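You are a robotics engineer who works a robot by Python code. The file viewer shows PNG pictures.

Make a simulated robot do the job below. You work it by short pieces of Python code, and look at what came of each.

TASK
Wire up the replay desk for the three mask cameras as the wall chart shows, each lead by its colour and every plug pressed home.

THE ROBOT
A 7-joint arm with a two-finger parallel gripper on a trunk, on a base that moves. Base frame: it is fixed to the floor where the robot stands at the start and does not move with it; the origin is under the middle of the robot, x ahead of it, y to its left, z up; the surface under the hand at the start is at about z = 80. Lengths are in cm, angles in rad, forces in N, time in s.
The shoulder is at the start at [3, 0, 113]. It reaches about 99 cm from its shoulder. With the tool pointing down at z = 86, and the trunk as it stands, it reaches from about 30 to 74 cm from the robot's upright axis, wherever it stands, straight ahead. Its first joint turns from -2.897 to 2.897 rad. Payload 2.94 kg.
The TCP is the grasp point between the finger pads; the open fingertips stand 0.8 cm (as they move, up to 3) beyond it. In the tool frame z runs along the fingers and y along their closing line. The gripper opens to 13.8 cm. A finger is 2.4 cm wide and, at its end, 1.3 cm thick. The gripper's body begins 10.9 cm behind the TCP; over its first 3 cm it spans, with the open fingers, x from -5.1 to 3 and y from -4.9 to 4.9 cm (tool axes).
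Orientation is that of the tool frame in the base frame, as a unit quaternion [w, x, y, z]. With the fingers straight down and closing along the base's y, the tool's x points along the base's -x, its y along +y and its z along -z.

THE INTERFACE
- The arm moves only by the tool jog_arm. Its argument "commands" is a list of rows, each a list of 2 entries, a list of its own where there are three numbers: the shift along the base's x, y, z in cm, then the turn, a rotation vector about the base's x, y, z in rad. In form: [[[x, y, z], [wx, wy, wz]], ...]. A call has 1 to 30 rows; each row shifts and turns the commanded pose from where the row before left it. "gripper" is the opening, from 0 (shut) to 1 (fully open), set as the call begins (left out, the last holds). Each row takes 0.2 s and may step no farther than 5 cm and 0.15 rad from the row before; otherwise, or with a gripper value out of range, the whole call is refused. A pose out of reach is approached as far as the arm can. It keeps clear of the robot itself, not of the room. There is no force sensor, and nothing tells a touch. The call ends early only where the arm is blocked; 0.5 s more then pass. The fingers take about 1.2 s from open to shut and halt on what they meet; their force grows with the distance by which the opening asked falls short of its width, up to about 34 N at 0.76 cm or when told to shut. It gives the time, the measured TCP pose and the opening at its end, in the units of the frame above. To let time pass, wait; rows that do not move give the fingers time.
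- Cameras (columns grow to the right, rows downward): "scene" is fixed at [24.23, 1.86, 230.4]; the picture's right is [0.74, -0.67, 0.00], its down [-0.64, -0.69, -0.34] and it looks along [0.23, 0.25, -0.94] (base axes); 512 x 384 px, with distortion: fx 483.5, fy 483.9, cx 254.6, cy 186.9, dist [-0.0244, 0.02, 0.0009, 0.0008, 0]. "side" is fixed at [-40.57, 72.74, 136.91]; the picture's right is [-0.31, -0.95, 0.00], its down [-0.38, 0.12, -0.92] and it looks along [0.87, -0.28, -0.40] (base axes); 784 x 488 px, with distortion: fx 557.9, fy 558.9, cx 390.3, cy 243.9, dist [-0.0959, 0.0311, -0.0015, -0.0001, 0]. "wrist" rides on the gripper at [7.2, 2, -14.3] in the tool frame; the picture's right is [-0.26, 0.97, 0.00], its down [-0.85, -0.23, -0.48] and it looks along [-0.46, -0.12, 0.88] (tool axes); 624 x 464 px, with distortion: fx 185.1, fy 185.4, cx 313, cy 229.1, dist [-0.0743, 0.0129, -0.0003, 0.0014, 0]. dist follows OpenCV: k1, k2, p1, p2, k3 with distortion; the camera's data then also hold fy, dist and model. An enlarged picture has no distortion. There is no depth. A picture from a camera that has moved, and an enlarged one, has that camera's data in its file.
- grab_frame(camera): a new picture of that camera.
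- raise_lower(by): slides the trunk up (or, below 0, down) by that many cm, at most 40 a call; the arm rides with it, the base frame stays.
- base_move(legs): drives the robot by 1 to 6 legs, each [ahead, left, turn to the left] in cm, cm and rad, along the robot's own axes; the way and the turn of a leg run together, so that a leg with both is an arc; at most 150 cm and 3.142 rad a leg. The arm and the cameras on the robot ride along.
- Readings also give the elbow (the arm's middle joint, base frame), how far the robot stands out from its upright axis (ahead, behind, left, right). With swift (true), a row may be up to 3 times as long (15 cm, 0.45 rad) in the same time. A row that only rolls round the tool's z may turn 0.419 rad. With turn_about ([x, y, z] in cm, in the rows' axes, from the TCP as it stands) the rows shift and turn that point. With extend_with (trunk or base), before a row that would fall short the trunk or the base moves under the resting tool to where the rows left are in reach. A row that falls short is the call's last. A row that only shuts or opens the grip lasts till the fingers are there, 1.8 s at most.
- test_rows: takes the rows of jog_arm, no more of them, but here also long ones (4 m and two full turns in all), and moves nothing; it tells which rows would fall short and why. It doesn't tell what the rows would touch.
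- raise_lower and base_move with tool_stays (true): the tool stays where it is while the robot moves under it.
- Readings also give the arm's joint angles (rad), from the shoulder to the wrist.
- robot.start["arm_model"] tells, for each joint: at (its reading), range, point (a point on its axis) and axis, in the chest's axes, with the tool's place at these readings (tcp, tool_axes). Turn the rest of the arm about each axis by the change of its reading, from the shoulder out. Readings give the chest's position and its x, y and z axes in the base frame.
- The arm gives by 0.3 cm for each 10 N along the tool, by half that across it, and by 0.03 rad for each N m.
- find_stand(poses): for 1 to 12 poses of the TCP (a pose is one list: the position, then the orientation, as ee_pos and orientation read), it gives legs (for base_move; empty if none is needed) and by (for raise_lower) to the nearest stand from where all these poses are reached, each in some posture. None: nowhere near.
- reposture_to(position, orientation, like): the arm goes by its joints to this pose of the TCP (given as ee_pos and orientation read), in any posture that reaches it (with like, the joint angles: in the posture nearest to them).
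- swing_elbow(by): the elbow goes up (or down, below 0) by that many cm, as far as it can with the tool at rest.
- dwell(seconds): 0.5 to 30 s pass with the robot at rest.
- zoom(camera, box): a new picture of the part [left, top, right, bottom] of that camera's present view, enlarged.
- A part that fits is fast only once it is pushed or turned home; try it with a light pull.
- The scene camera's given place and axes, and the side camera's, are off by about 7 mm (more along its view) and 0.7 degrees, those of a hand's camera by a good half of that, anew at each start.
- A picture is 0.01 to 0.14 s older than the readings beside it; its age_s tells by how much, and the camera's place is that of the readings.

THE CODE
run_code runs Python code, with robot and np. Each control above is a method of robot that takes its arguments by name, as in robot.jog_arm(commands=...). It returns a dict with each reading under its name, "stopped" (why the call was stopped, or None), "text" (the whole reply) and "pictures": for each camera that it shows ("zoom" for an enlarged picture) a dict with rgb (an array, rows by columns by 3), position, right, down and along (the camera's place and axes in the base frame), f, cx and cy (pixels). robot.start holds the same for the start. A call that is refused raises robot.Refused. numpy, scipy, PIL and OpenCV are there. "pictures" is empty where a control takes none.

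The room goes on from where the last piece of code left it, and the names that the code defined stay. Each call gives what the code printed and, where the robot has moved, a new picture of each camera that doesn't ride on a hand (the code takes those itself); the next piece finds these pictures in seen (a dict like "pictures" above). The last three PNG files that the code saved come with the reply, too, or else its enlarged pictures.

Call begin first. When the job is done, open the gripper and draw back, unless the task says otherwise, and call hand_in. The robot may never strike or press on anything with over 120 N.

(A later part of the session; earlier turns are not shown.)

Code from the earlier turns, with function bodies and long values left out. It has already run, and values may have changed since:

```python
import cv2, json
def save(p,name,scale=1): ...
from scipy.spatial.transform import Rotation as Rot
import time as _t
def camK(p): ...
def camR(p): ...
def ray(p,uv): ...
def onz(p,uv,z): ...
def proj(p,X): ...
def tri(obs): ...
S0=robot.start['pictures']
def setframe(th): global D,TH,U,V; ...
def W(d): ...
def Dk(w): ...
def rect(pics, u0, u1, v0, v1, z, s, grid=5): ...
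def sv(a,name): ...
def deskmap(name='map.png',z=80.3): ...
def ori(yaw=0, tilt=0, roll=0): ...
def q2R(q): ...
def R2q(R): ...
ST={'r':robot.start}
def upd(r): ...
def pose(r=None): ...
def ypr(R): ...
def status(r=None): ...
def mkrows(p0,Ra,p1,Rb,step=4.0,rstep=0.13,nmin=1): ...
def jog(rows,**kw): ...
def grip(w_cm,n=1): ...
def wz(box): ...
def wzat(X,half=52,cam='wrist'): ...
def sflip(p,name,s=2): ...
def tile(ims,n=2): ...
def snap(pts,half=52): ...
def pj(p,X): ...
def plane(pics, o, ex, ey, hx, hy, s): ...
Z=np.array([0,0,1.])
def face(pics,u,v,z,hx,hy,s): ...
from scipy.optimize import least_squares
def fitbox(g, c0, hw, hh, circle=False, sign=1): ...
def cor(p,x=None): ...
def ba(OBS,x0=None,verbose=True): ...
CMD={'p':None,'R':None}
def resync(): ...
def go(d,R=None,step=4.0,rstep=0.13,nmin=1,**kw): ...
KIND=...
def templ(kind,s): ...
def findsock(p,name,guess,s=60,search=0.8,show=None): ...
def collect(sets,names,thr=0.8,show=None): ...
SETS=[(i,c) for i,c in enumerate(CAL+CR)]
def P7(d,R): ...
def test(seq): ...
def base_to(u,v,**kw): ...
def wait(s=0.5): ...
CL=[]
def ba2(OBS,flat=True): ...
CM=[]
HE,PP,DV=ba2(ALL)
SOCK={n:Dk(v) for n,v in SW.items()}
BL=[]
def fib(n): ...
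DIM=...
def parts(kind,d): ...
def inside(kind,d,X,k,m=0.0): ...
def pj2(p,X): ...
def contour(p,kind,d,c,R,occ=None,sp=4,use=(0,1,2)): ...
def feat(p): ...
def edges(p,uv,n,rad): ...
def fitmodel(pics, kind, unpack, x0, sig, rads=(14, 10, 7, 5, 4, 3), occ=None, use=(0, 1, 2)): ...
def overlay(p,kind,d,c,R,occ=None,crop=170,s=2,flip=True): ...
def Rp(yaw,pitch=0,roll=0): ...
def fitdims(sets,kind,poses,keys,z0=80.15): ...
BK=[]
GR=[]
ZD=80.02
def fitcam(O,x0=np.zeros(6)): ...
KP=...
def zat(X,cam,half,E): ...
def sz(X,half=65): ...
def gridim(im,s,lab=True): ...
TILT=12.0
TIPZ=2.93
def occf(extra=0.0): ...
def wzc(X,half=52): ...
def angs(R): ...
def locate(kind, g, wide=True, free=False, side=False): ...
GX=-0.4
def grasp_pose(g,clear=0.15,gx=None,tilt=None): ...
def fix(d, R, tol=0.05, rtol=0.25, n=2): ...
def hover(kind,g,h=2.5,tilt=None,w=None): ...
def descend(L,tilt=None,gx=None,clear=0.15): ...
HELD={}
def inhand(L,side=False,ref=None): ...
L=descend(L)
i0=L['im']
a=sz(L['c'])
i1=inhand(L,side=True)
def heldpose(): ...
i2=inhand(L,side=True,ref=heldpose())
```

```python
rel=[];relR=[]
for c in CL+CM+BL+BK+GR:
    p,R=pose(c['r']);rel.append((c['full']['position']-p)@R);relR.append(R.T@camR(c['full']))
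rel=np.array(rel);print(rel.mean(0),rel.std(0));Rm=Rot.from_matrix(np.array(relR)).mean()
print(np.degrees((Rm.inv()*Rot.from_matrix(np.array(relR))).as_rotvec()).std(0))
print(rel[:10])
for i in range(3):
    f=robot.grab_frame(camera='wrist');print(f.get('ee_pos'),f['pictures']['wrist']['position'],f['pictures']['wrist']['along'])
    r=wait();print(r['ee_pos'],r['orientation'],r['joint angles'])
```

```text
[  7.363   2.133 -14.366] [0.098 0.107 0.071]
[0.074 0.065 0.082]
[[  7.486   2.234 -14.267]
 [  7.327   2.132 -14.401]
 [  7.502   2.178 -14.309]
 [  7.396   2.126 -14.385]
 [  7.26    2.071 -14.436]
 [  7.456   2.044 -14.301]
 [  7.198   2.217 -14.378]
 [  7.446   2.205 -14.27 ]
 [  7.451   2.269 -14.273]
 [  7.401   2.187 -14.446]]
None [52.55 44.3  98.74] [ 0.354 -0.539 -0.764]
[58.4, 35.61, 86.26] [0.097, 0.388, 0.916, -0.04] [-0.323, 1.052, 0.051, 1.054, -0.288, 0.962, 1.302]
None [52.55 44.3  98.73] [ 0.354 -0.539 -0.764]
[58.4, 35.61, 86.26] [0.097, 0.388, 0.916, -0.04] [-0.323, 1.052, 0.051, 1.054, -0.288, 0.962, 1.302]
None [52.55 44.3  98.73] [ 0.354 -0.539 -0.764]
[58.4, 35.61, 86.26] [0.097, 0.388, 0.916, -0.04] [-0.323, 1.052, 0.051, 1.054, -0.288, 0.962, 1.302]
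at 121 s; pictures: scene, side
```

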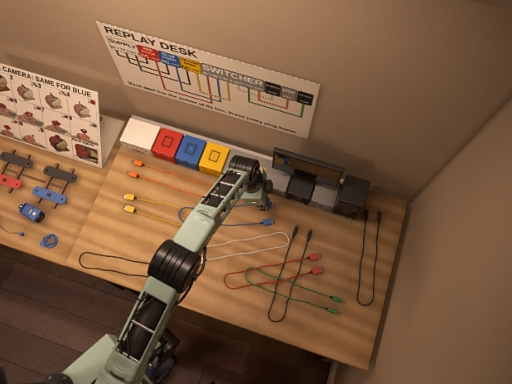

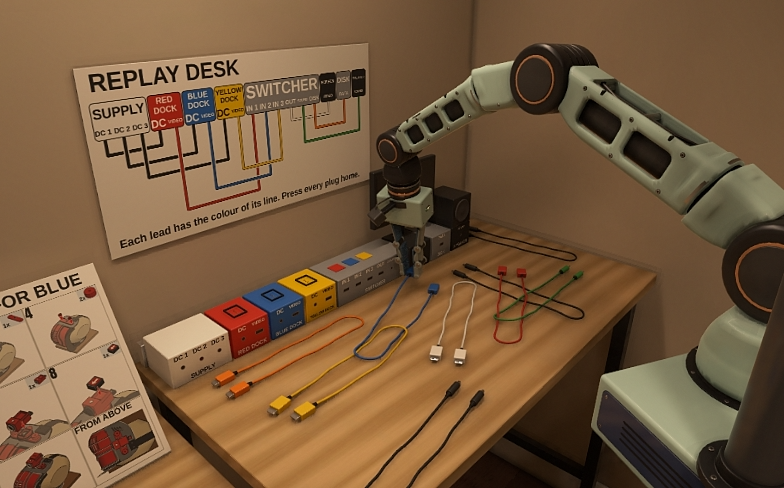

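```python
RELP=rel.mean(0);RELR=Rm.as_matrix()
RELPc=RELP+RELR@HE[:3];RELRc=RELR@Rot.from_rotvec(HE[3:]).as_matrix()
def tpose(pc):
    R=camR(pc)@RELRc.T;return np.array(pc['position'])-R@RELPc,R
def shiftcam(p,dv):
    q={k:v for k,v in p.items()};R=Rot.from_rotvec(dv[3:]).as_matrix()@camR(p);q['position']=np.array(p['position'])+dv[:3];q['right'],q['down'],q['along']=R.T;return q
UF=73.485;FS=40;FV0=15.0;FZ0=83.4;FHX=42;FHY=3.2
def hp(g):
    g=np.log(g.astype(np.float32).mean(2)+15);return cv2.GaussianBlur(g,(0,0),0.8)-cv2.GaussianBlur(g,(0,0),5)
def facemask(p,r,o,hx,hy,s,extra=None):
    # True where the face is seen (in picture, not behind the hand)
    st=4;nx=int(round(hx*s));ny=int(round(hy*s))
    a,b=np.meshgrid(np.arange(-nx,nx+1,st)/s,np.arange(-ny,ny+1,st)/s);X=W(o)-a[...,None]*V-b[...,None]*Z
    mx,my,zz=pj(p,X);h,w=p['rgb'].shape[:2];ok=(mx>6)&(my>6)&(mx<w-6)&(my<h-6)&(zz>0)
    tp,R=tpose(p);wd=r['width'];q0=(X-tp)@R;qc=(p['position']-tp)@R
    for t in np.linspace(0,0.95,70):
        q=q0*(1-t)+qc*t;ay=abs(q[...,1]);z=q[...,2]
        inner=np.where(z>-4,wd/2-0.15,np.minimum(wd/2-0.15+(-4-z)*0.15,wd/2-0.15+(-4-z)*(1.5-wd/2)/7))
        ok&=~((abs(q[...,0])<1.7)&(ay>inner)&(ay<max(wd/2,1.5)+np.where(z>-4,2.6,3.2))&(z<3.2)&(z>-11))
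        ok&=~((q[...,0]<3.3)&(q[...,0]>-5.4)&(ay<5.2)&(z<-10.6))
        if extra is not None: ok&=~extra(X*(1-t)+p['position']*t)
    return cv2.resize(ok.astype(np.uint8),(2*nx+1,2*ny+1),interpolation=cv2.INTER_NEAREST)>0
ALLSETS=dict(SETS+[(100+i,c) for i,c in enumerate(CL)]+[(200+i,c) for i,c in enumerate(CM)])
acc=0;wsum=0
t0=_t.time()
for k in (0,1,5,8,9,10,13,14,100,101,102,201,206):
    c=ALLSETS[k]
    for p in c['z']:
        q=cor(shiftcam(p,DV[k]));im=face(q,UF,FV0,FZ0,FHX,FHY,FS);m=facemask(q,c['r'],[UF,FV0,FZ0],FHX,FHY,FS)
        m=cv2.erode(m.astype(np.uint8),np.ones((15,15),np.uint8)).astype(np.float32)
        vv=FV0-(np.arange(im.shape[1])-im.shape[1]//2)/FS;cam=Dk(q['position'])
        wgt=m*(1e5/((vv-cam[1])**2+(UF-cam[0])**2+(cam[2]-83)**2)**2)[None,:]
        acc=acc+hp(im)*wgt;wsum=wsum+wgt
REF=(acc/np.maximum(wsum,1e-9)).astype(np.float32);print(_t.time()-t0)
v=np.clip(REF*300+128,0,255).astype(np.uint8);h=v.shape[1]//2
sv(np.vstack([v[:,:h],v[:,h:2*h]]),'a.png')
```

```text
17.7066650390625
at 121 s; pictures: a.png
```

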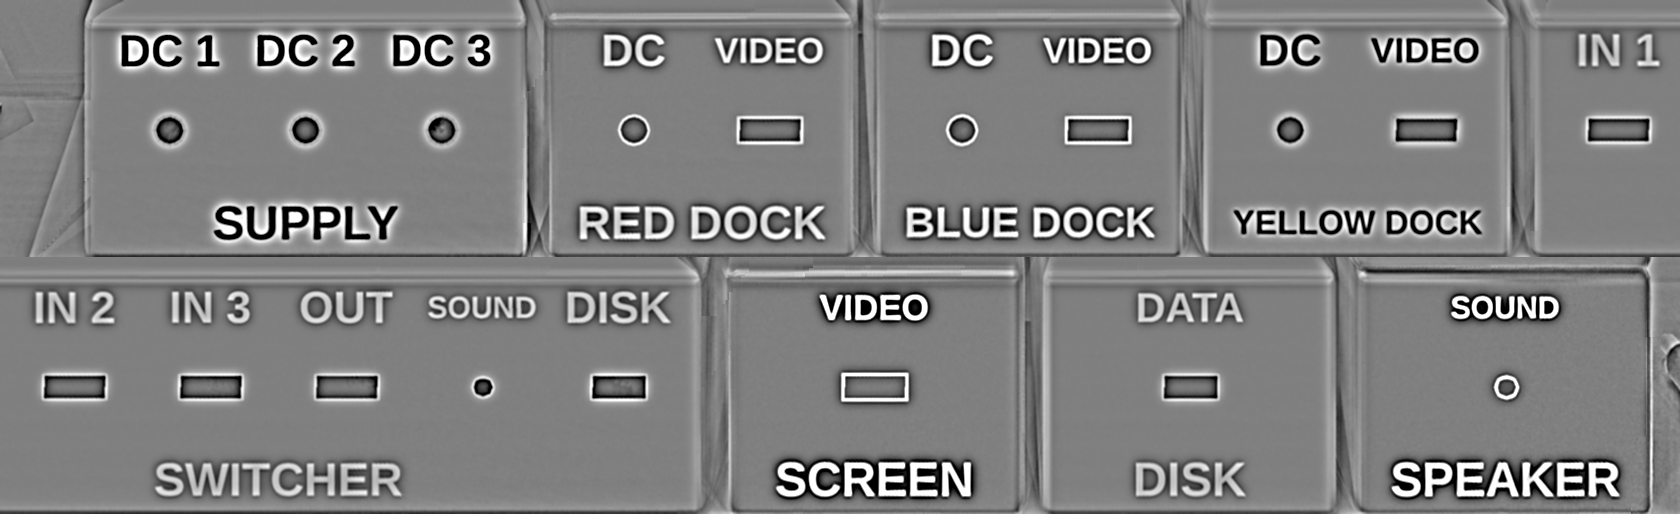

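```python
DEV=[(54.6,44.2),(43.0,36.0),(34.8,27.8),(26.6,19.6),(18.3,-2.2),(-3.6,-10.2),(-11.4,-18.0),(-19.2,-26.2)]
PATCH=[]
def refpx(v,z): return (FV0-v)*FS+REF.shape[1]//2,(FZ0-z)*FS+REF.shape[0]//2
for a,b in DEV:
    for zz in (85.35,83.35,81.1):
        for v in np.arange(a-0.6,b+0.55,-0.5):
            x,y=map(lambda t:int(round(t)),refpx(v,zz));T=REF[y-22:y+23,x-22:x+23]
            gx=np.diff(T,axis=1);gy=np.diff(T,axis=0)
            if min(gx.std(),gy.std())>0.012: PATCH.append((FV0-(x-REF.shape[1]//2)/FS,FZ0-(y-REF.shape[0]//2)/FS,T.copy()))
print(len(PATCH))
def reloc(pics,v0,span=11,verbose=True):
    O=[]
    for p in pics:
        vc=FV0-round((FV0-v0)*FS)/FS;im=face(p,UF,vc,FZ0,span,FHY+0.3,FS);g=hp(im);ok=im.sum(2)>0
        for v,z,T in PATCH:
            x=int(round((vc-v)*FS))+g.shape[1]//2;y=int(round((FZ0-z)*FS))+g.shape[0]//2;m_=22+13
            if x-m_<0 or x+m_+1>g.shape[1] or y-m_<0 or y+m_+1>g.shape[0] or not ok[y-26:y+27,x-26:x+27].all(): continue
            m=np.nan_to_num(cv2.matchTemplate(g[y-m_:y+m_+1,x-m_:x+m_+1],T,cv2.TM_CCOEFF_NORMED));iy,ix=np.unravel_index(m.argmax(),m.shape)
            if m[iy,ix]<0.88 or not(0<ix<26 and 0<iy<26): continue
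            dx=0.5*(m[iy,ix-1]-m[iy,ix+1])/(m[iy,ix-1]-2*m[iy,ix]+m[iy,ix+1]);dy=0.5*(m[iy-1,ix]-m[iy+1,ix])/(m[iy-1,ix]-2*m[iy,ix]+m[iy+1,ix])
            O.append((p,W([UF,v,z]),proj(p,W([UF,v-(ix+dx-13)/FS,z-(iy+dy-13)/FS]))))
    if len(O)<2: print('reloc: too few',len(O));return np.zeros(6),0
    C=pics[0]['position'];Rc=camR(pics[0]);X=np.array([o[1] for o in O]);nb=np.array([[(o[2][0]-o[0]['cx'])/o[0]['f'],(o[2][1]-o[0]['cy'])/o[0]['f']] for o in O])
    def res(x):
        q=(X-C-x[:3])@(Rot.from_rotvec(x[3:]).as_matrix()@Rc);return np.r_[((q[:,:2]/q[:,2:]-nb)/0.0006).ravel(),x[:3]/0.06,x[3:]/0.0015]
    r=least_squares(res,np.zeros(6),loss='soft_l1',f_scale=1.5,x_scale=[.05]*3+[.001]*3)
    if verbose: print('  reloc n=%d'%len(O),Dk(r.x[:3]),np.degrees(Dk(r.x[3:])),'rms %.2f'%r.fun[:-6].std())
    return r.x,len(O)
def occc(pc):
    p,R=tpose(pc);w=ST['r']['width']
    def f(Y):
        q=(Y-p)@R;ay=abs(q[...,1]);z=q[...,2]
        inner=w/2-0.04+np.clip((2.5-z)*0.02,0,0.12)+np.clip((-4-z)*0.1,0,1)
        outer=w/2+np.where(z>1.5,1.45,2.4)
        return ((abs(q[...,0])<1.42)&(ay>inner)&(ay<outer)&(z<3.0)&(z>-11))|((Y@U>UF-0.03)&(Y[...,2]<86.3))
    return f
def inhand(L,side=False,ref=None):
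    kind=L['kind'];d=DIM[kind]
    c0,R0_=(L['c'],L['R']) if ref is None else heldpose()
    pw=wzc(c0);p,R=tpose(pw)
    if ref is not None: c0,R0_=p+R@HELD['c'],R@HELD['R']
    else: c0=c0-R[:,1]*((c0-p)@R)[1]
    occ=occc(pw);pics=[pw]+([sz(c0)] if side else [])
    un=lambda x,i:(d,c0+R0_@x[:3]+(x[6:9] if i==0 else 0),R0_@Rot.from_rotvec(x[3:6]).as_matrix())
    x,sd,qq=fitmodel(pics,kind,un,np.zeros(9),[0.2,0.2,0.04,0.015 if kind in 'vd' else 1e-4,0.02,0.05]+[0.04 if side else 1e-4]*3,occ=occ,rads=(12,8,5,3,3))
    _,c,Rr=un(x,0)
    HELD.update(kind=kind,c=(c-p)@R,R=R.T@Rr,pic=pw)
    print('in hand',HELD['c'],'world',Dk(c),'ypr',angs(Rr),'tool',ypr(R),'sd',sd[:3],np.degrees(sd[3:6]),np.round(qq,2),'w',ST['r']['width'])
    return tile([overlay(q,kind,*un(x,i),occ,crop=170,flip=(i==0)) for i,q in enumerate(pics)],len(pics))
def tool_for(c,yaw,pitch=0):
    Rw=Rp(np.radians(yaw),np.radians(pitch));R=Rw@HELD['R'].T;return Dk(W(c)-R@HELD['c']),R
def carry(wps,step=2.5,rstep=0.1):
    rows=[];p,R=CMD['p'],CMD['R']
    for w in wps:
        d,R2=tool_for(w[:3],w[3],w[4] if len(w)>4 else 0);rows+=mkrows(p,R,W(d),R2,step,rstep);p,R=W(d),R2
    r=jog(rows);CMD['p'],CMD['R']=p,R;e=Dk(pose()[0]-p)
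    if r.get('stopped') or np.linalg.norm(e)>0.6: print('!! off',e,r['text'][:500])
    return r
def tiplen(kind): return DIM[kind]['L']/2+DIM[kind]['sl']
def front(name,gap,dz=0,dv=0):
    k=KIND[name];return [UF-gap-tiplen(k),SOCK[name][1]+dv,SOCK[name][2]+dz,0]
MEAS={}
def measure(name,side=True,loose=1.0,update=True):
    kind=HELD['kind'];d=DIM[kind];S=np.array([UF,SOCK[name][1],SOCK[name][2]])
    c0,_=heldpose();pw=wzc(c0*0.6+W(S)*0.4);pb=wzc(W(S),half=105)
    dv,n=reloc([pw,pb],S[1]);pw=shiftcam(pw,dv);p,R=tpose(pw)
    c0,R0_=p+R@HELD['c'],R@HELD['R'];occ=occc(pw);pics=[pw]+([sz(c0)] if side else [])
    un=lambda x,i:(d,c0+R0_@x[:3]+(x[6:9] if i==0 else 0),R0_@Rot.from_rotvec(x[3:6]).as_matrix())
    sg=np.array([0.04,0.04,0.03,0.008 if kind in 'vd' else 1e-4,0.012,0.012])*loose
    x,sd,qq=fitmodel(pics,kind,un,np.zeros(9),np.r_[sg,[0.015 if side else 1e-4]*3],occ=occ,rads=(8,5,3,3) if loose<2 else (14,10,7,5,3,3))
    _,c,Rr=un(x,0);tip=Dk(c+Rr[:,0]*tiplen(kind))-S
    MEAS.update(c=c,R=Rr,tip=tip,tool=(p,R),pw=pw,n=n,x=x)
    if update: HELD.update(c=(c-p)@R,R=R.T@Rr)
    print('%s tip'%name,tip,'ypr',np.round(angs(Rr),2),'slip',x[:3],np.round(np.degrees(x[3:6]),1),'sd',sd[:3],np.round(qq,2),'tool-cmd',Dk(p-CMD['p']))
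    ims=[]
    for i,q in enumerate(pics): ims.append(overlay(q,kind,*un(x,i),occ,crop=170,flip=(i==0)))
    MEAS['im']=tile(ims,len(ims));return tip
i1=inhand(L,side=True,ref=1)
carry([(68,2.5,86.5,-75),(65,7,87,-45),(66,12,86.5,-10),front('IN2',2.5,1.5),front('IN2',1.5)]);wait()
measure('IN2');sv(MEAS['im'],'a.png');status()
```

```text
281
in hand [-0.506  0.136  2.792] world [68.528  1.698 83.596] ypr [-74.959  -0.041   0.308] tool [-75.027  12.117   0.27 ] sd [0.047 0.03  0.029] [0.716 0.508 0.281] [  0.27 113.  ] w 1.99
  reloc n=40 [-0.034 -0.052 -0.01 ] [ 0.019 -0.072 -0.033] rms 0.65
IN2 tip [-1.288 -0.022 -0.023] ypr [-0.34  0.4   0.32] slip [ 0.004 -0.001  0.016] [-0.  -0.3 -0.4] sd [0.02  0.015 0.019] [  0.17 124.  ] tool-cmd [ 0.204 -0.026 -0.059]
t=125.8 desk [68.961 13.009 85.83 ] yaw/tilt/roll [-0.   12.16  0.28] w 1.99 q [-0.168, 0.981, 0.422, 1.3, -0.475, 0.74, 0.195] elbow [ 33.   9. 130.]
at 126 s; pictures: scene, side, a.png
```

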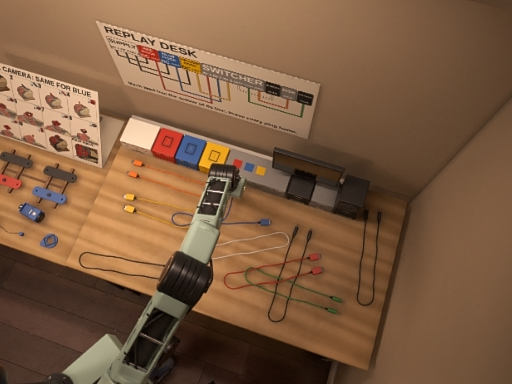

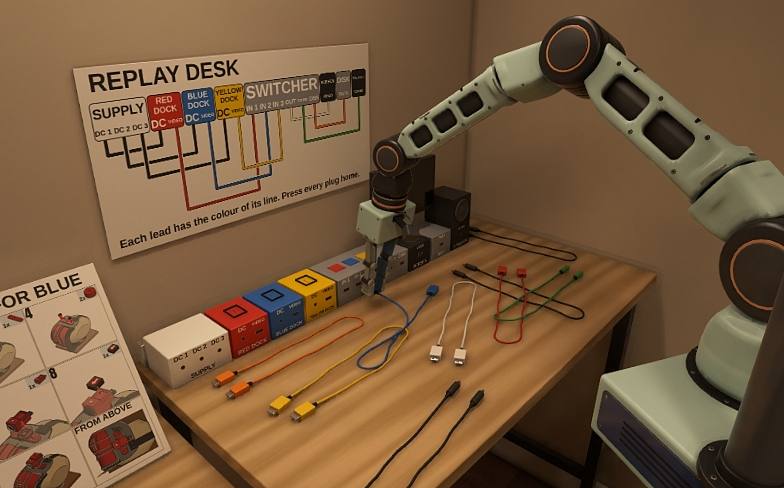

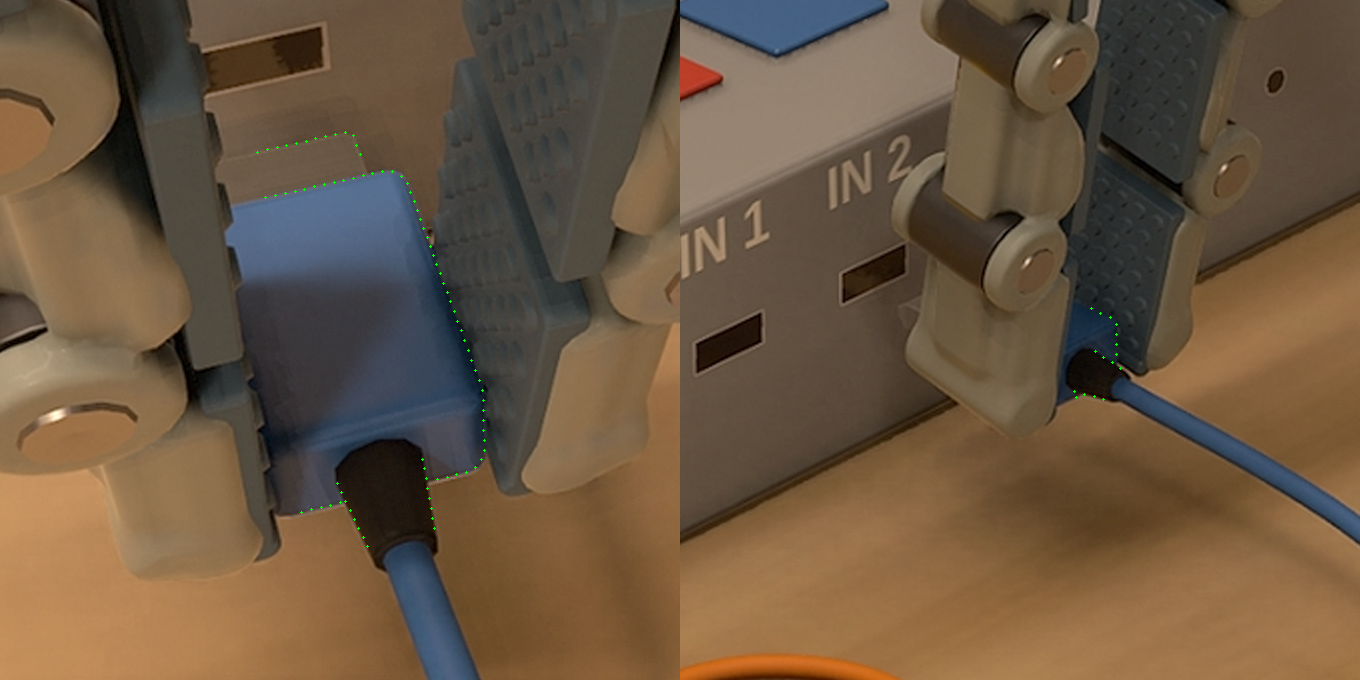

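```python
RELPc=RELPc+np.array([0,-0.12,0]);HELD['c']=HELD['c']+[0,-0.12,0]
def correct(name,gap,rot=True,dz=0.0,dv=0.0,step=1.0):
    kind=HELD['kind'];c,R=MEAS['c'],MEAS['R'];tip=c+R[:,0]*tiplen(kind)
    tgt=W([UF-gap,SOCK[name][1]+dv,SOCK[name][2]+dz])
    dR=np.eye(3)
    if rot:
        dR=Rp(0)@R.T
        if kind in 'cs': dR=Rot.from_rotvec(np.cross(R[:,0],U)).as_matrix()
        if np.degrees(Rot.from_matrix(dR).magnitude())<0.5: dR=np.eye(3)
    p=MEAS['tool'][0];dp=tgt+dR@(p-tip)-p
    go(Dk(CMD['p']+dp),dR@CMD['R'],step=step,rstep=0.05);wait()
def push(du,step=0.25): go(Dk(CMD['p'])+[du,0,0],step=step);wait()
measure('IN2');correct('IN2',0.6);measure('IN2');correct('IN2',0.25,rot=False);measure('IN2');i1=MEAS['im']
sv(i1,'a.png')
```

```text
reloc n=40 [-0.034 -0.053 -0.01 ] [ 0.02  -0.072 -0.031] rms 0.67
IN2 tip [-1.291 -0.014 -0.017] ypr [-0.3   0.49  0.24] slip [-0.002  0.006  0.003] [-0.1 -0.1  0. ] sd [0.019 0.016 0.019] [  0.17 116.  ] tool-cmd [ 0.204  0.094 -0.059]
  reloc n=42 [ 0.043 -0.013  0.033] [-0.046 -0.065  0.003] rms 0.71
IN2 tip [-0.602 -0.008  0.008] ypr [-0.33  0.04 -0.  ] slip [-0.003 -0.001  0.006] [-0.1  0.  -0. ] sd [0.019 0.016 0.018] [  0.23 118.  ] tool-cmd [ 0.202  0.101 -0.06 ]
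  reloc n=44 [-0.079 -0.026  0.087] [ 0.076 -0.038 -0.056] rms 0.74
IN2 tip [-0.28  -0.025  0.016] ypr [-0.53  0.08 -0.09] slip [-0.004 -0.007  0.008] [-0.1 -0.  -0.2] sd [0.019 0.015 0.018] [  0.17 115.  ] tool-cmd [ 0.176  0.092 -0.054]
at 128 s; pictures: scene, side, a.png
```

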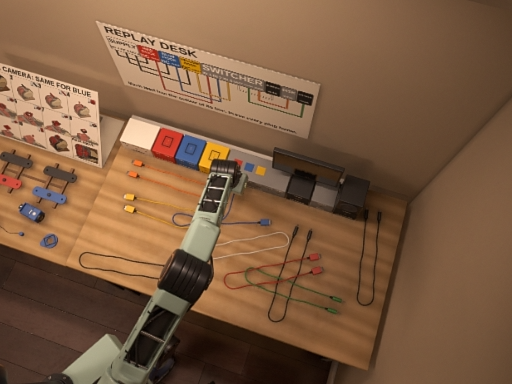

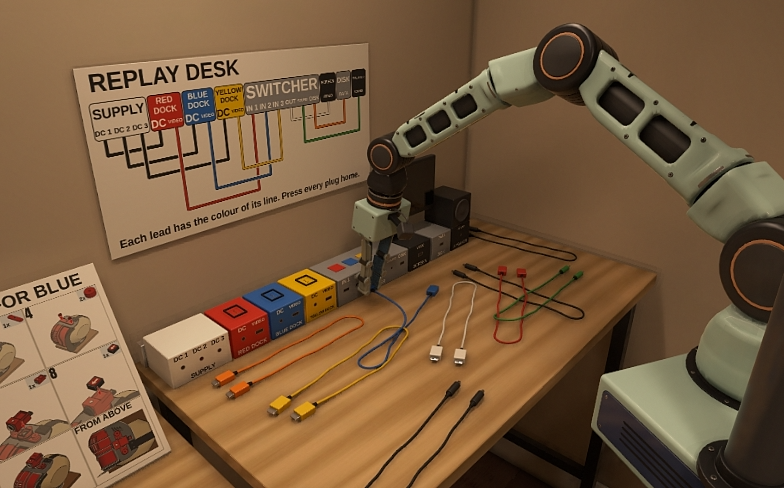

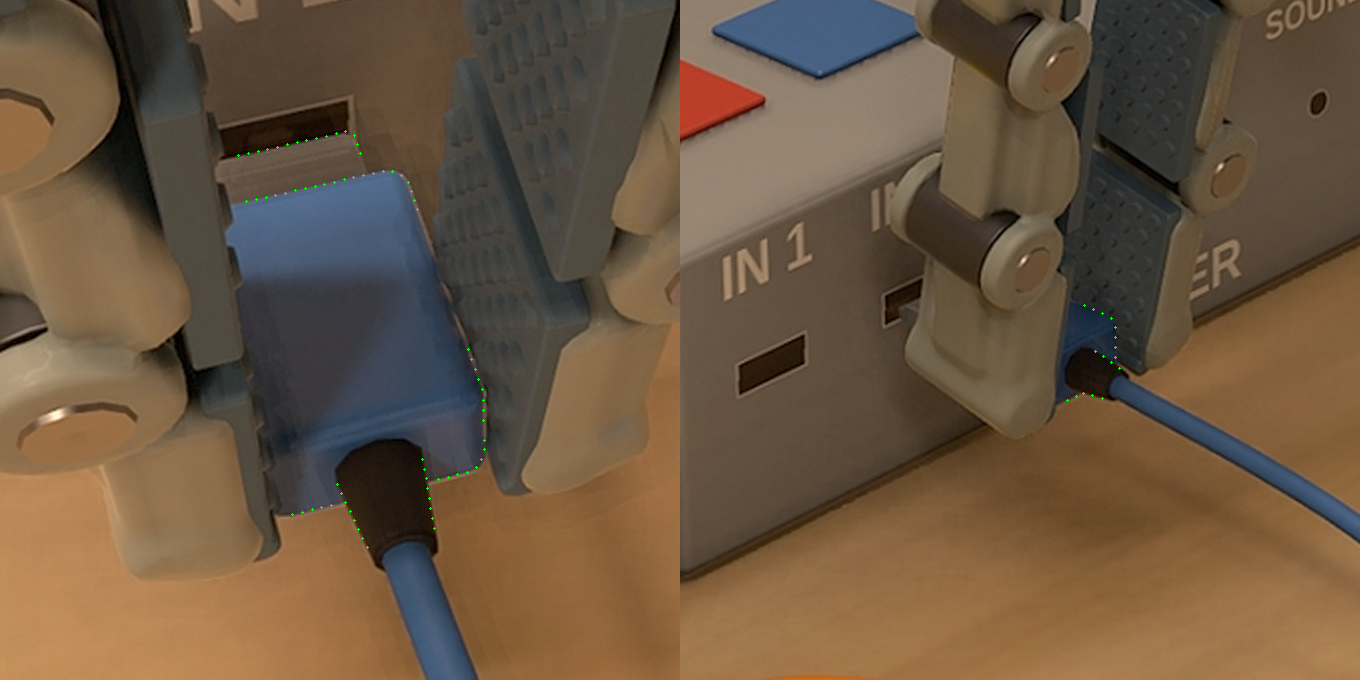

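```python
ims=[]
for du in (0.5,0.3,0.3):
    push(du);t=measure('IN2');ims.append(MEAS['im'])
    if Dk(MEAS['tool'][0]-CMD['p'])[0]<-0.1: break
sv(tile(ims,1),'a.png')
```

```text
reloc n=45 [-0.041  0.055  0.005] [-0.003 -0.006  0.051] rms 0.72
IN2 tip [ 0.166 -0.028  0.036] ypr [-0.51  0.15 -0.17] slip [ 0.001  0.001 -0.002] [-0.1 -0.2  0. ] sd [0.02  0.016 0.019] [ 0.19 97.  ] tool-cmd [ 0.126  0.088 -0.034]
  reloc n=45 [-0.02   0.013  0.037] [ 0.054 -0.045  0.043] rms 0.71
IN2 tip [ 0.285 -0.021  0.038] ypr [-0.52  0.04 -0.23] slip [-0.002 -0.001 -0.003] [-0.1 -0.1  0. ] sd [0.019 0.016 0.019] [ 0.15 91.  ] tool-cmd [-0.046  0.097 -0.022]
  reloc n=46 [ 0.023  0.079 -0.028] [-0.007 -0.064  0.083] rms 0.69
IN2 tip [ 0.386 -0.016  0.036] ypr [-0.33  0.06 -0.43] slip [ 0.001 -0.001 -0.   ] [-0. -0. -0.] sd [0.02  0.016 0.019] [ 0.13 90.  ] tool-cmd [-0.246  0.099 -0.025]
at 132 s; pictures: scene, side
```

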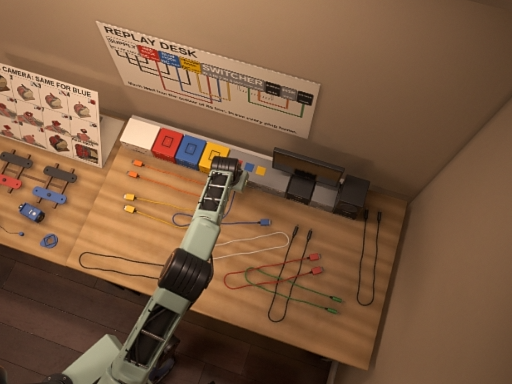

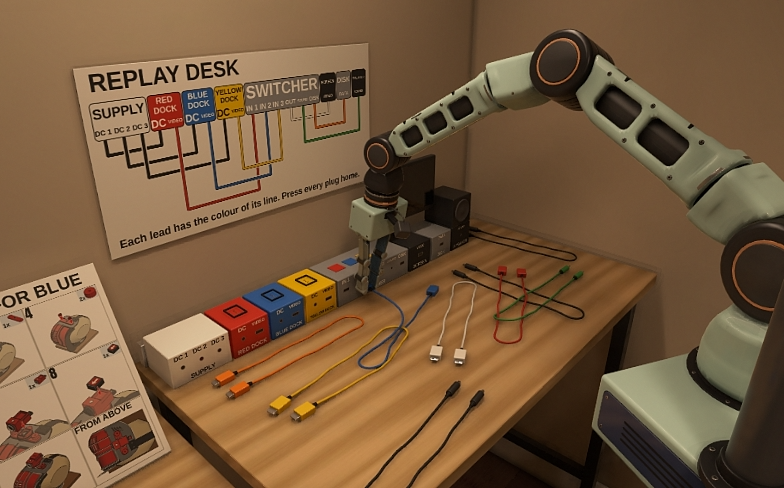

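```python
sv(ims[-1],'a.png')
a=sz(W([73.4,13,83.4]),half=65);sv(face(a,UF,13,83.4,9,4,60),'b.png')
for n in ('IN1','YV','YDC','DSK'):
    print(n,findsock(sz(W(SOCK[n])),n,SOCK[n],search=0.4,s=40)[0]-SOCK[n])
status()
```

```text
IN1 [0.    0.019 0.006]
YV [ 0.    -0.001 -0.002]
YDC [ 0.     0.004 -0.008]
DSK [0.    0.033 0.012]
t=131.7 desk [70.597 13.069 85.97 ] yaw/tilt/roll [ 0.18 11.46 -0.15] w 1.99 q [-0.194, 1.035, 0.422, 1.182, -0.471, 0.812, 0.171] elbow [ 34.  10. 128.]
at 132 s; pictures: a.png, b.png
```

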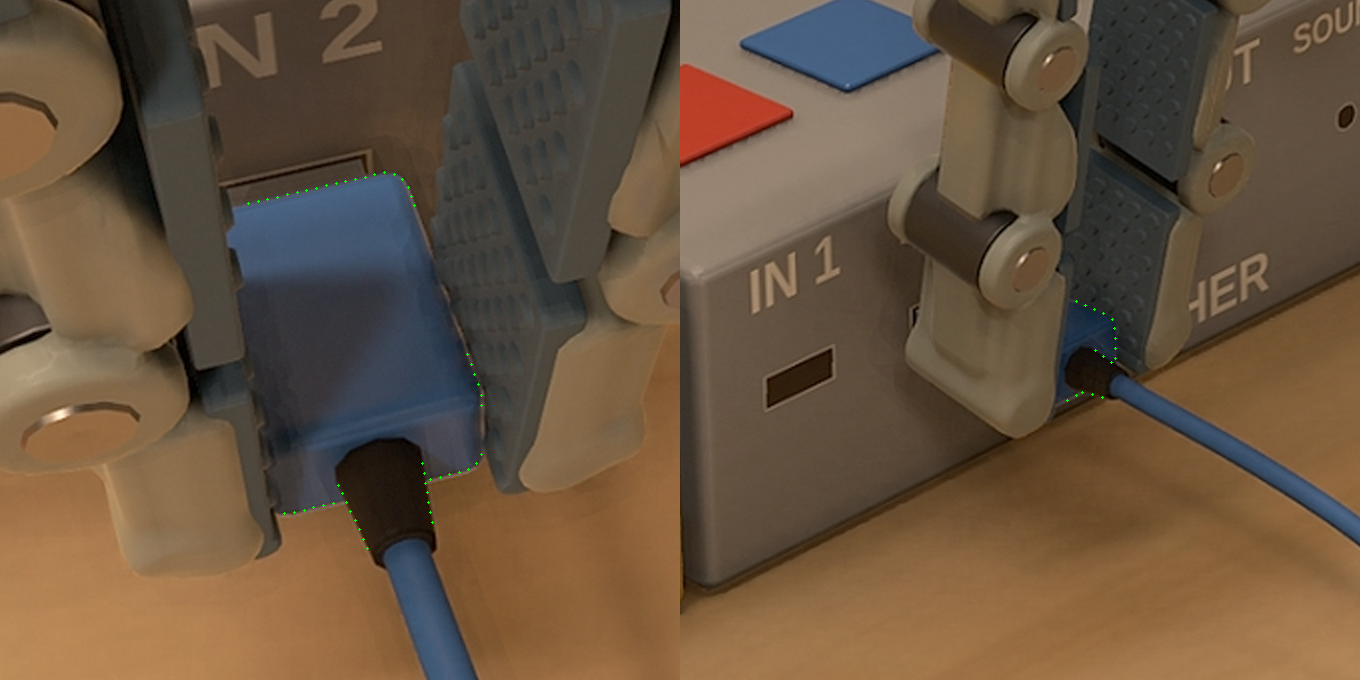

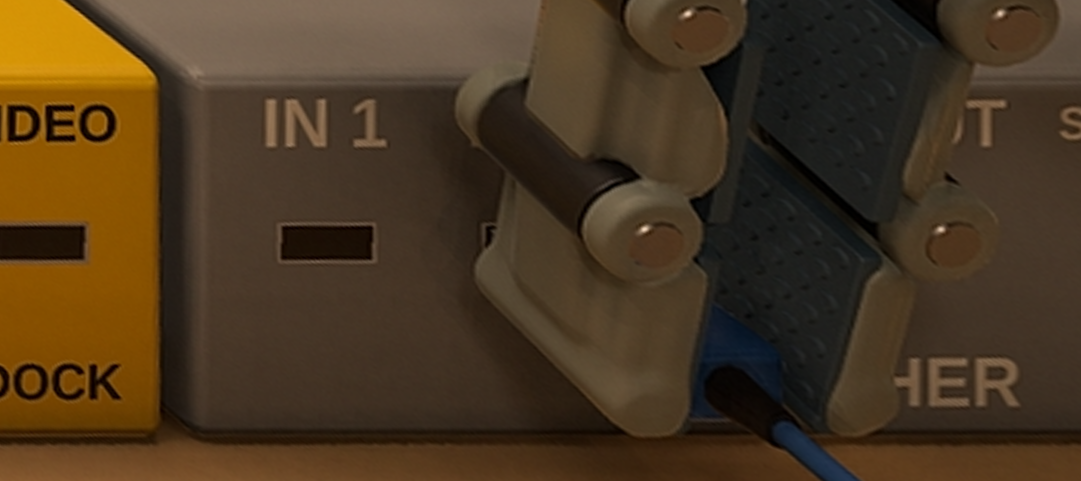

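```python
ims=[]
for du in (0.25,0.25,0.25,0.25):
    push(du);t=measure('IN2');ims.append(MEAS['im']);print(ypr(pose()[1]),ST['r']['width'])
    if Dk(MEAS['tool'][0]-CMD['p'])[0]<-0.6 or t[0]>0.8: break
sv(ims[-1],'a.png')
```

```text
reloc n=46 [ 0.006  0.037 -0.094] [ 0.149 -0.051  0.016] rms 0.74
IN2 tip [ 0.468 -0.008  0.043] ypr [-0.42 -0.08 -0.54] slip [0.002 0.    0.003] [-0. -0. -0.] sd [0.019 0.016 0.019] [ 0.17 92.  ] tool-cmd [-0.406  0.116 -0.012]
[ 0.072 11.246 -0.084] 1.99
  reloc n=46 [-0.06  -0.     0.043] [ 0.04  -0.095  0.025] rms 0.79
IN2 tip [0.796 0.006 0.043] ypr [-0.24 -0.05 -0.44] slip [ 0.001  0.003 -0.   ] [-0.  -0.1  0.1] sd [0.02  0.016 0.019] [ 0.16 93.  ] tool-cmd [-0.327  0.112 -0.012]
[ 0.083 11.275  0.026] 1.99
  reloc n=47 [-0.094  0.019  0.   ] [ 0.074 -0.065  0.034] rms 0.77
IN2 tip [0.867 0.007 0.04 ] ypr [-0.23 -0.19 -0.52] slip [-0.002  0.     0.002] [-0. -0.  0.] sd [0.02  0.016 0.02 ] [ 0.21 81.  ] tool-cmd [-0.497  0.115 -0.009]
[ 0.085 11.165  0.055] 1.99
at 135 s; pictures: scene, side, a.png
```

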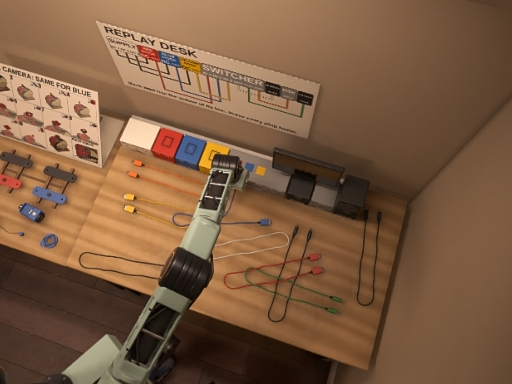

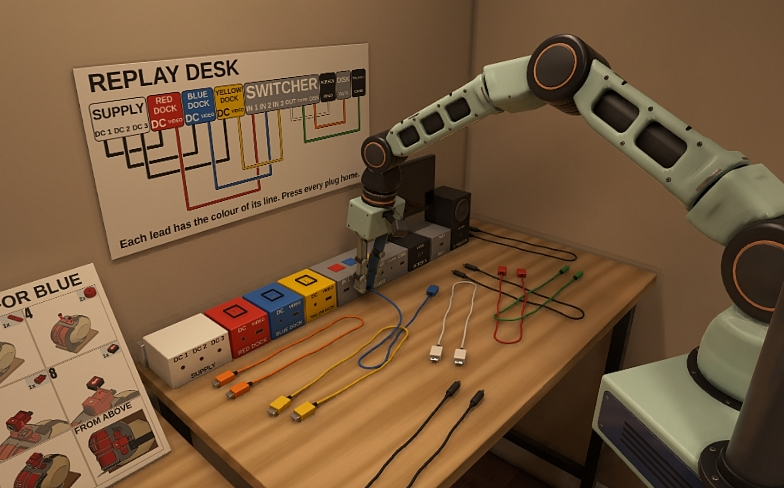

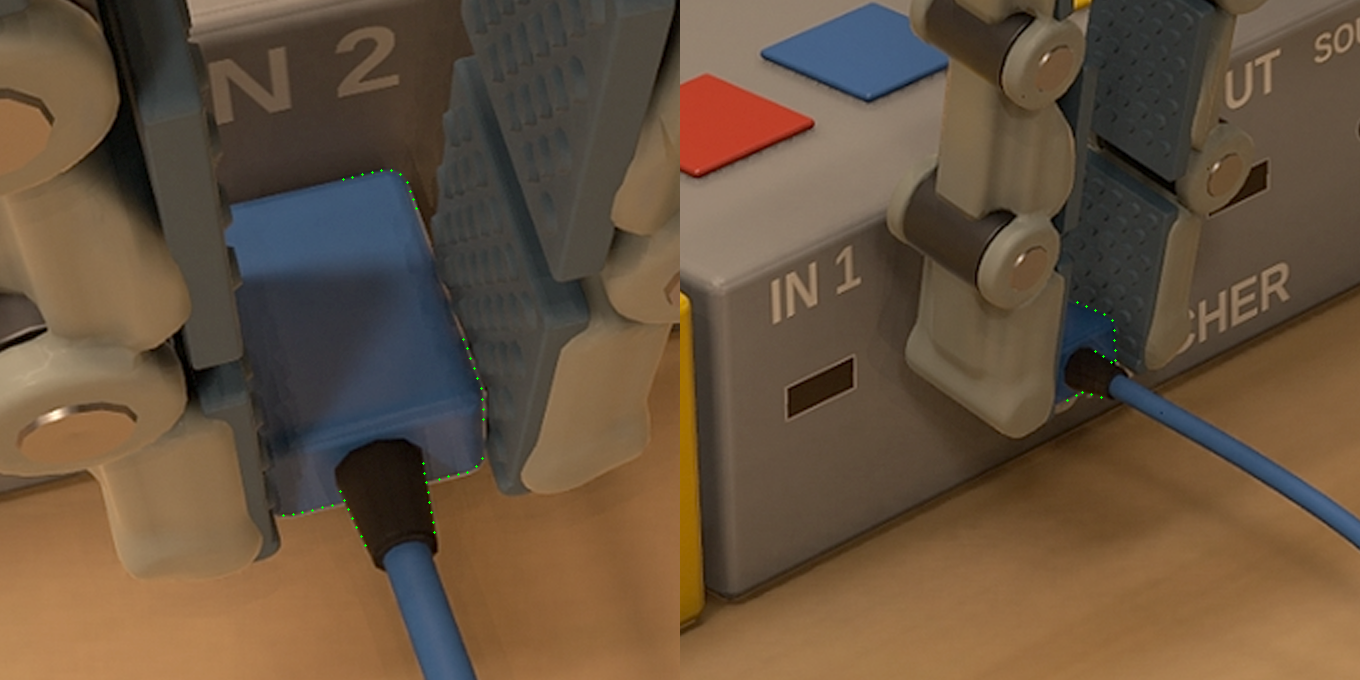

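```python
push(0.15);measure('IN2')
lag=Dk(MEAS['tool'][0]-CMD['p'])[0]-0.19;print(lag)
push(lag);measure('IN2')
push(-0.15);measure('IN2')
push(0.3);measure('IN2')
sv(MEAS['im'],'a.png')
```

```text
!! off [-0.629 -0.066 -0.058] [ 0.232  0.648 -0.048] time: 135.3
ee_pos: [55.8, 45.94, 85.96]
orientation: [0.093, -0.252, 0.963, 0.024]
width: 1.99
joint angles: [-0.202, 1.059, 0.424, 1.131, -0.466, 0.848, 0.161]
elbow: [25.41, 25.58, 127.82]
joints allow a turn about the tool's z of: [3.491, -3.491]
trunk travel left (down, up): [-35.0, 10.3]
robot x, y, heading: [-9.52, 17.81, 0.003]
stands out: [68.6, 28.3, 33.0, 28.3]
chest position: [-9.84, 17.38, 112.98]
chest axes: [[1.0, -0.0001, 0.0019], [0.0001, 1.0, 0.0011], [-0.0019, -0.0011, 1.0]]
  reloc n=47 [0.015 0.038 0.025] [-0.057 -0.153  0.084] rms 0.79
IN2 tip [0.871 0.009 0.036] ypr [-0.2  -0.4  -0.57] slip [ 0.004  0.002 -0.001] [-0.  0.  0.] sd [0.02  0.016 0.02 ] [ 0.25 78.  ] tool-cmd [-0.636  0.115  0.001]
-0.826010936888907
  reloc n=46 [-0.004 -0.03   0.048] [-0.019 -0.119  0.093] rms 0.77
IN2 tip [0.872 0.011 0.048] ypr [-0.2   0.59 -0.61] slip [-0.001 -0.     0.003] [-0. -0.  0.] sd [0.02  0.016 0.02 ] [ 0.21 86.  ] tool-cmd [ 0.149  0.117 -0.045]
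  reloc n=46 [ 0.005 -0.064  0.013] [ 0.066 -0.077 -0.004] rms 0.76
IN2 tip [0.87  0.01  0.056] ypr [-0.23  0.84 -0.67] slip [-0.    -0.     0.002] [-0. -0. -0.] sd [0.02  0.016 0.02 ] [ 0.19 88.  ] tool-cmd [ 0.288  0.12  -0.053]
  reloc n=45 [ 0.037 -0.105  0.033] [ 0.017 -0.034 -0.05 ] rms 0.78
IN2 tip [0.869 0.011 0.054] ypr [-0.2   0.53 -0.67] slip [-0.002  0.     0.002] [-0.  0.  0.] sd [0.02  0.016 0.02 ] [ 0.22 87.  ] tool-cmd [ 0.004  0.118 -0.038]
at 139 s; pictures: scene, side, a.png
```

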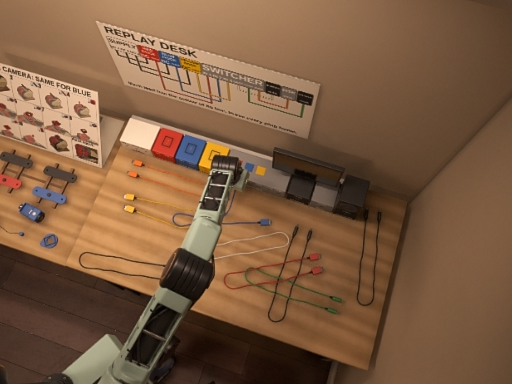

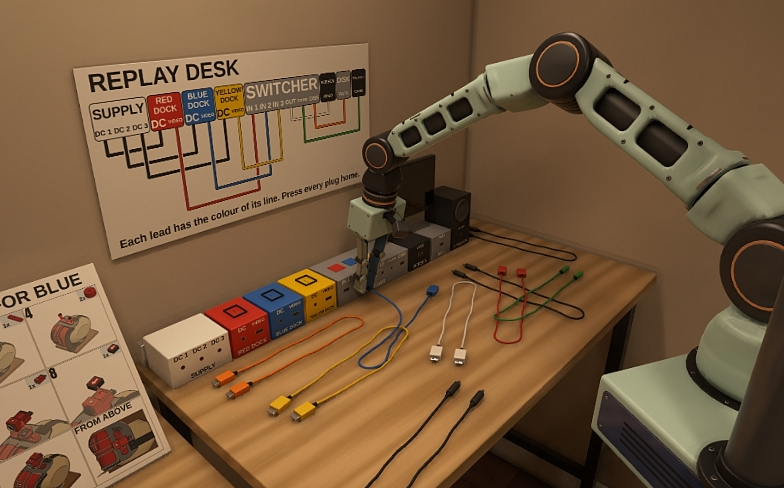

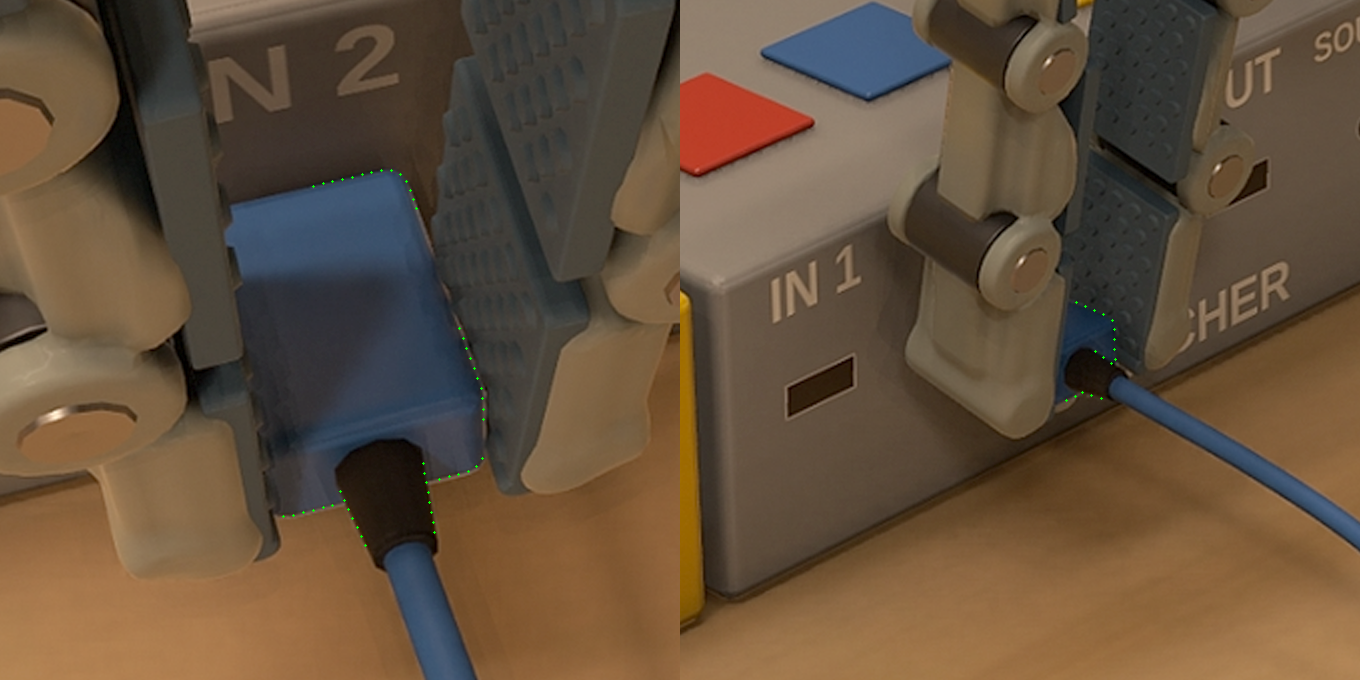

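```python
def release(w=None,up=4.0):
    kind=HELD['kind'];w=w or DIM[kind]['W']+0.4
    grip(w);print('opened',ST['r']['width'])
    go(Dk(CMD['p'])+[-0.15,0,1.4],step=0.7);go(Dk(CMD['p'])+[-1.0,0,up],step=2);wait()
def seated(name,wrist=True):
    kind=KIND[name];d=DIM[kind];S=np.array([UF,SOCK[name][1],SOCK[name][2]]);c0=W(S-[d['L']/2,0,0]);pics=[];occ=None
    if wrist:
        pw=wzc(c0);pb=wzc(W(S),half=105);dv,n=reloc([pw,pb],S[1],verbose=False);pw=shiftcam(pw,dv);occ=occc(pw);pics.append(pw)
    else: occ=lambda Y:(Y@U>UF-0.03)&(Y[...,2]<86.3)
    pics.append(sz(c0))
    un=lambda x,i:(d,c0+W(x[:3]),Rp(x[3],x[4],x[5]))
    x,sd,qq=fitmodel(pics,kind,un,np.zeros(6),[0.3,0.05,0.05,0.03,0.03,0.03 if kind in 'vd' else 1e-4],occ=occ,rads=(12,8,5,3,3))
    print(name,'body offset from home (u,v,z)',x[:3],'ypr',np.round(np.degrees(x[3:]),1),np.round(qq,2))
    return tile([overlay(q,kind,*un(x,i),occ,crop=150,flip=(i==0 and wrist)) for i,q in enumerate(pics)],len(pics))
def deskmap(name='map.png',z=80.4):
    ps=[robot.grab_frame(camera='scene')['pictures']['scene']]
    for box in ([60,100,240,235],[60,200,240,335],[230,130,410,265],[220,240,400,375]):
        ps.append(robot.zoom(camera='scene',box=box)['pictures']['zoom'])
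    sv(rect([cor(p,CE) for p in ps],27,82,-43,58,z,14),name)
push(-0.15);release()
i1=seated('IN2');sv(i1,'a.png')
go([50,25,100],ori(0,12));go([40,45,104],ori(0,12))
# scene camera from the plugs that have not been moved
O=[];CE=np.zeros(6)
for k,u,v,y in KP[2:]+[('v',63.864,0.312,-64.72)]:
    X=W([u,v,ZD+0.6]);p=zat(X,'scene',42,CE);q=cor(p,CE);Rc=camR(q);best=None
    for a in (-0.8,0,0.8):
      for b in (-0.8,0,0.8):
        un=lambda x,i:(DIM[k],X+Rc[:,0]*x[0]+Rc[:,1]*x[1],Rp(np.radians(y)))
        x,sd,qq=fitmodel([q],k,un,[a,b],[2,2],rads=(10,7,5,3))
        s_=np.mean(np.concatenate([(lambda ew:ew[1]*(abs(ew[0])<1.2))(edges(q,uv,n,3)) for _,_,_,_,uv,n in contour(q,k,*un(x,0)) if len(uv)]))
        if best is None or s_>best[0]: best=(s_,x)
    print(k,best)
    if k!='v':O.append((p,X,proj(q,un(best[1],0)[1])))
for n in ('DC1','DC3','YV','IN1','DSK','DAT'):
    X=W(SOCK[n]);p=zat(X,'scene',42,CE);Y,s_=findsock(p,n,SOCK[n]+[0,0,-0.5],search=2.0,s=25);print(n,Y-SOCK[n],s_)
    if s_>0.75:O.append((p,X,proj(p,W(Y))))
CE=fitcam(O)
deskmap()
```

```text
opened 2.42
IN2 body offset from home (u,v,z) [0.034 0.013 0.008] ypr [-0.1 -0.2  0.8] [  0.26 136.  ]
c (np.float32(0.9484381), array([0.69 , 1.223]))
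c (np.float32(0.93536913), array([0.69 , 1.221]))
s (np.float32(0.90676504), array([0.68 , 1.291]))
s (np.float32(0.8918814), array([0.671, 1.293]))
v (np.float32(0.4841516), array([-0.104,  1.263]))
DC1 [ 0.    -1.029 -1.217] 0.5071122
DC3 [ 0.    -1.116 -0.706] 0.569663
YV [ 0.    -1.125 -0.963] 0.476631
IN1 [ 0.    -0.043  0.977] 0.4958307
DSK [ 0.    -0.387 -0.26 ] 0.52093077
DAT [ 0.     1.755 -0.578] 0.48996356
cam [-0.057 -0.159  0.237] [ 0.373 -0.231 -0.104] rms 0.02928904521017815 mrad
at 147 s; pictures: scene, side, a.png, map.png
```

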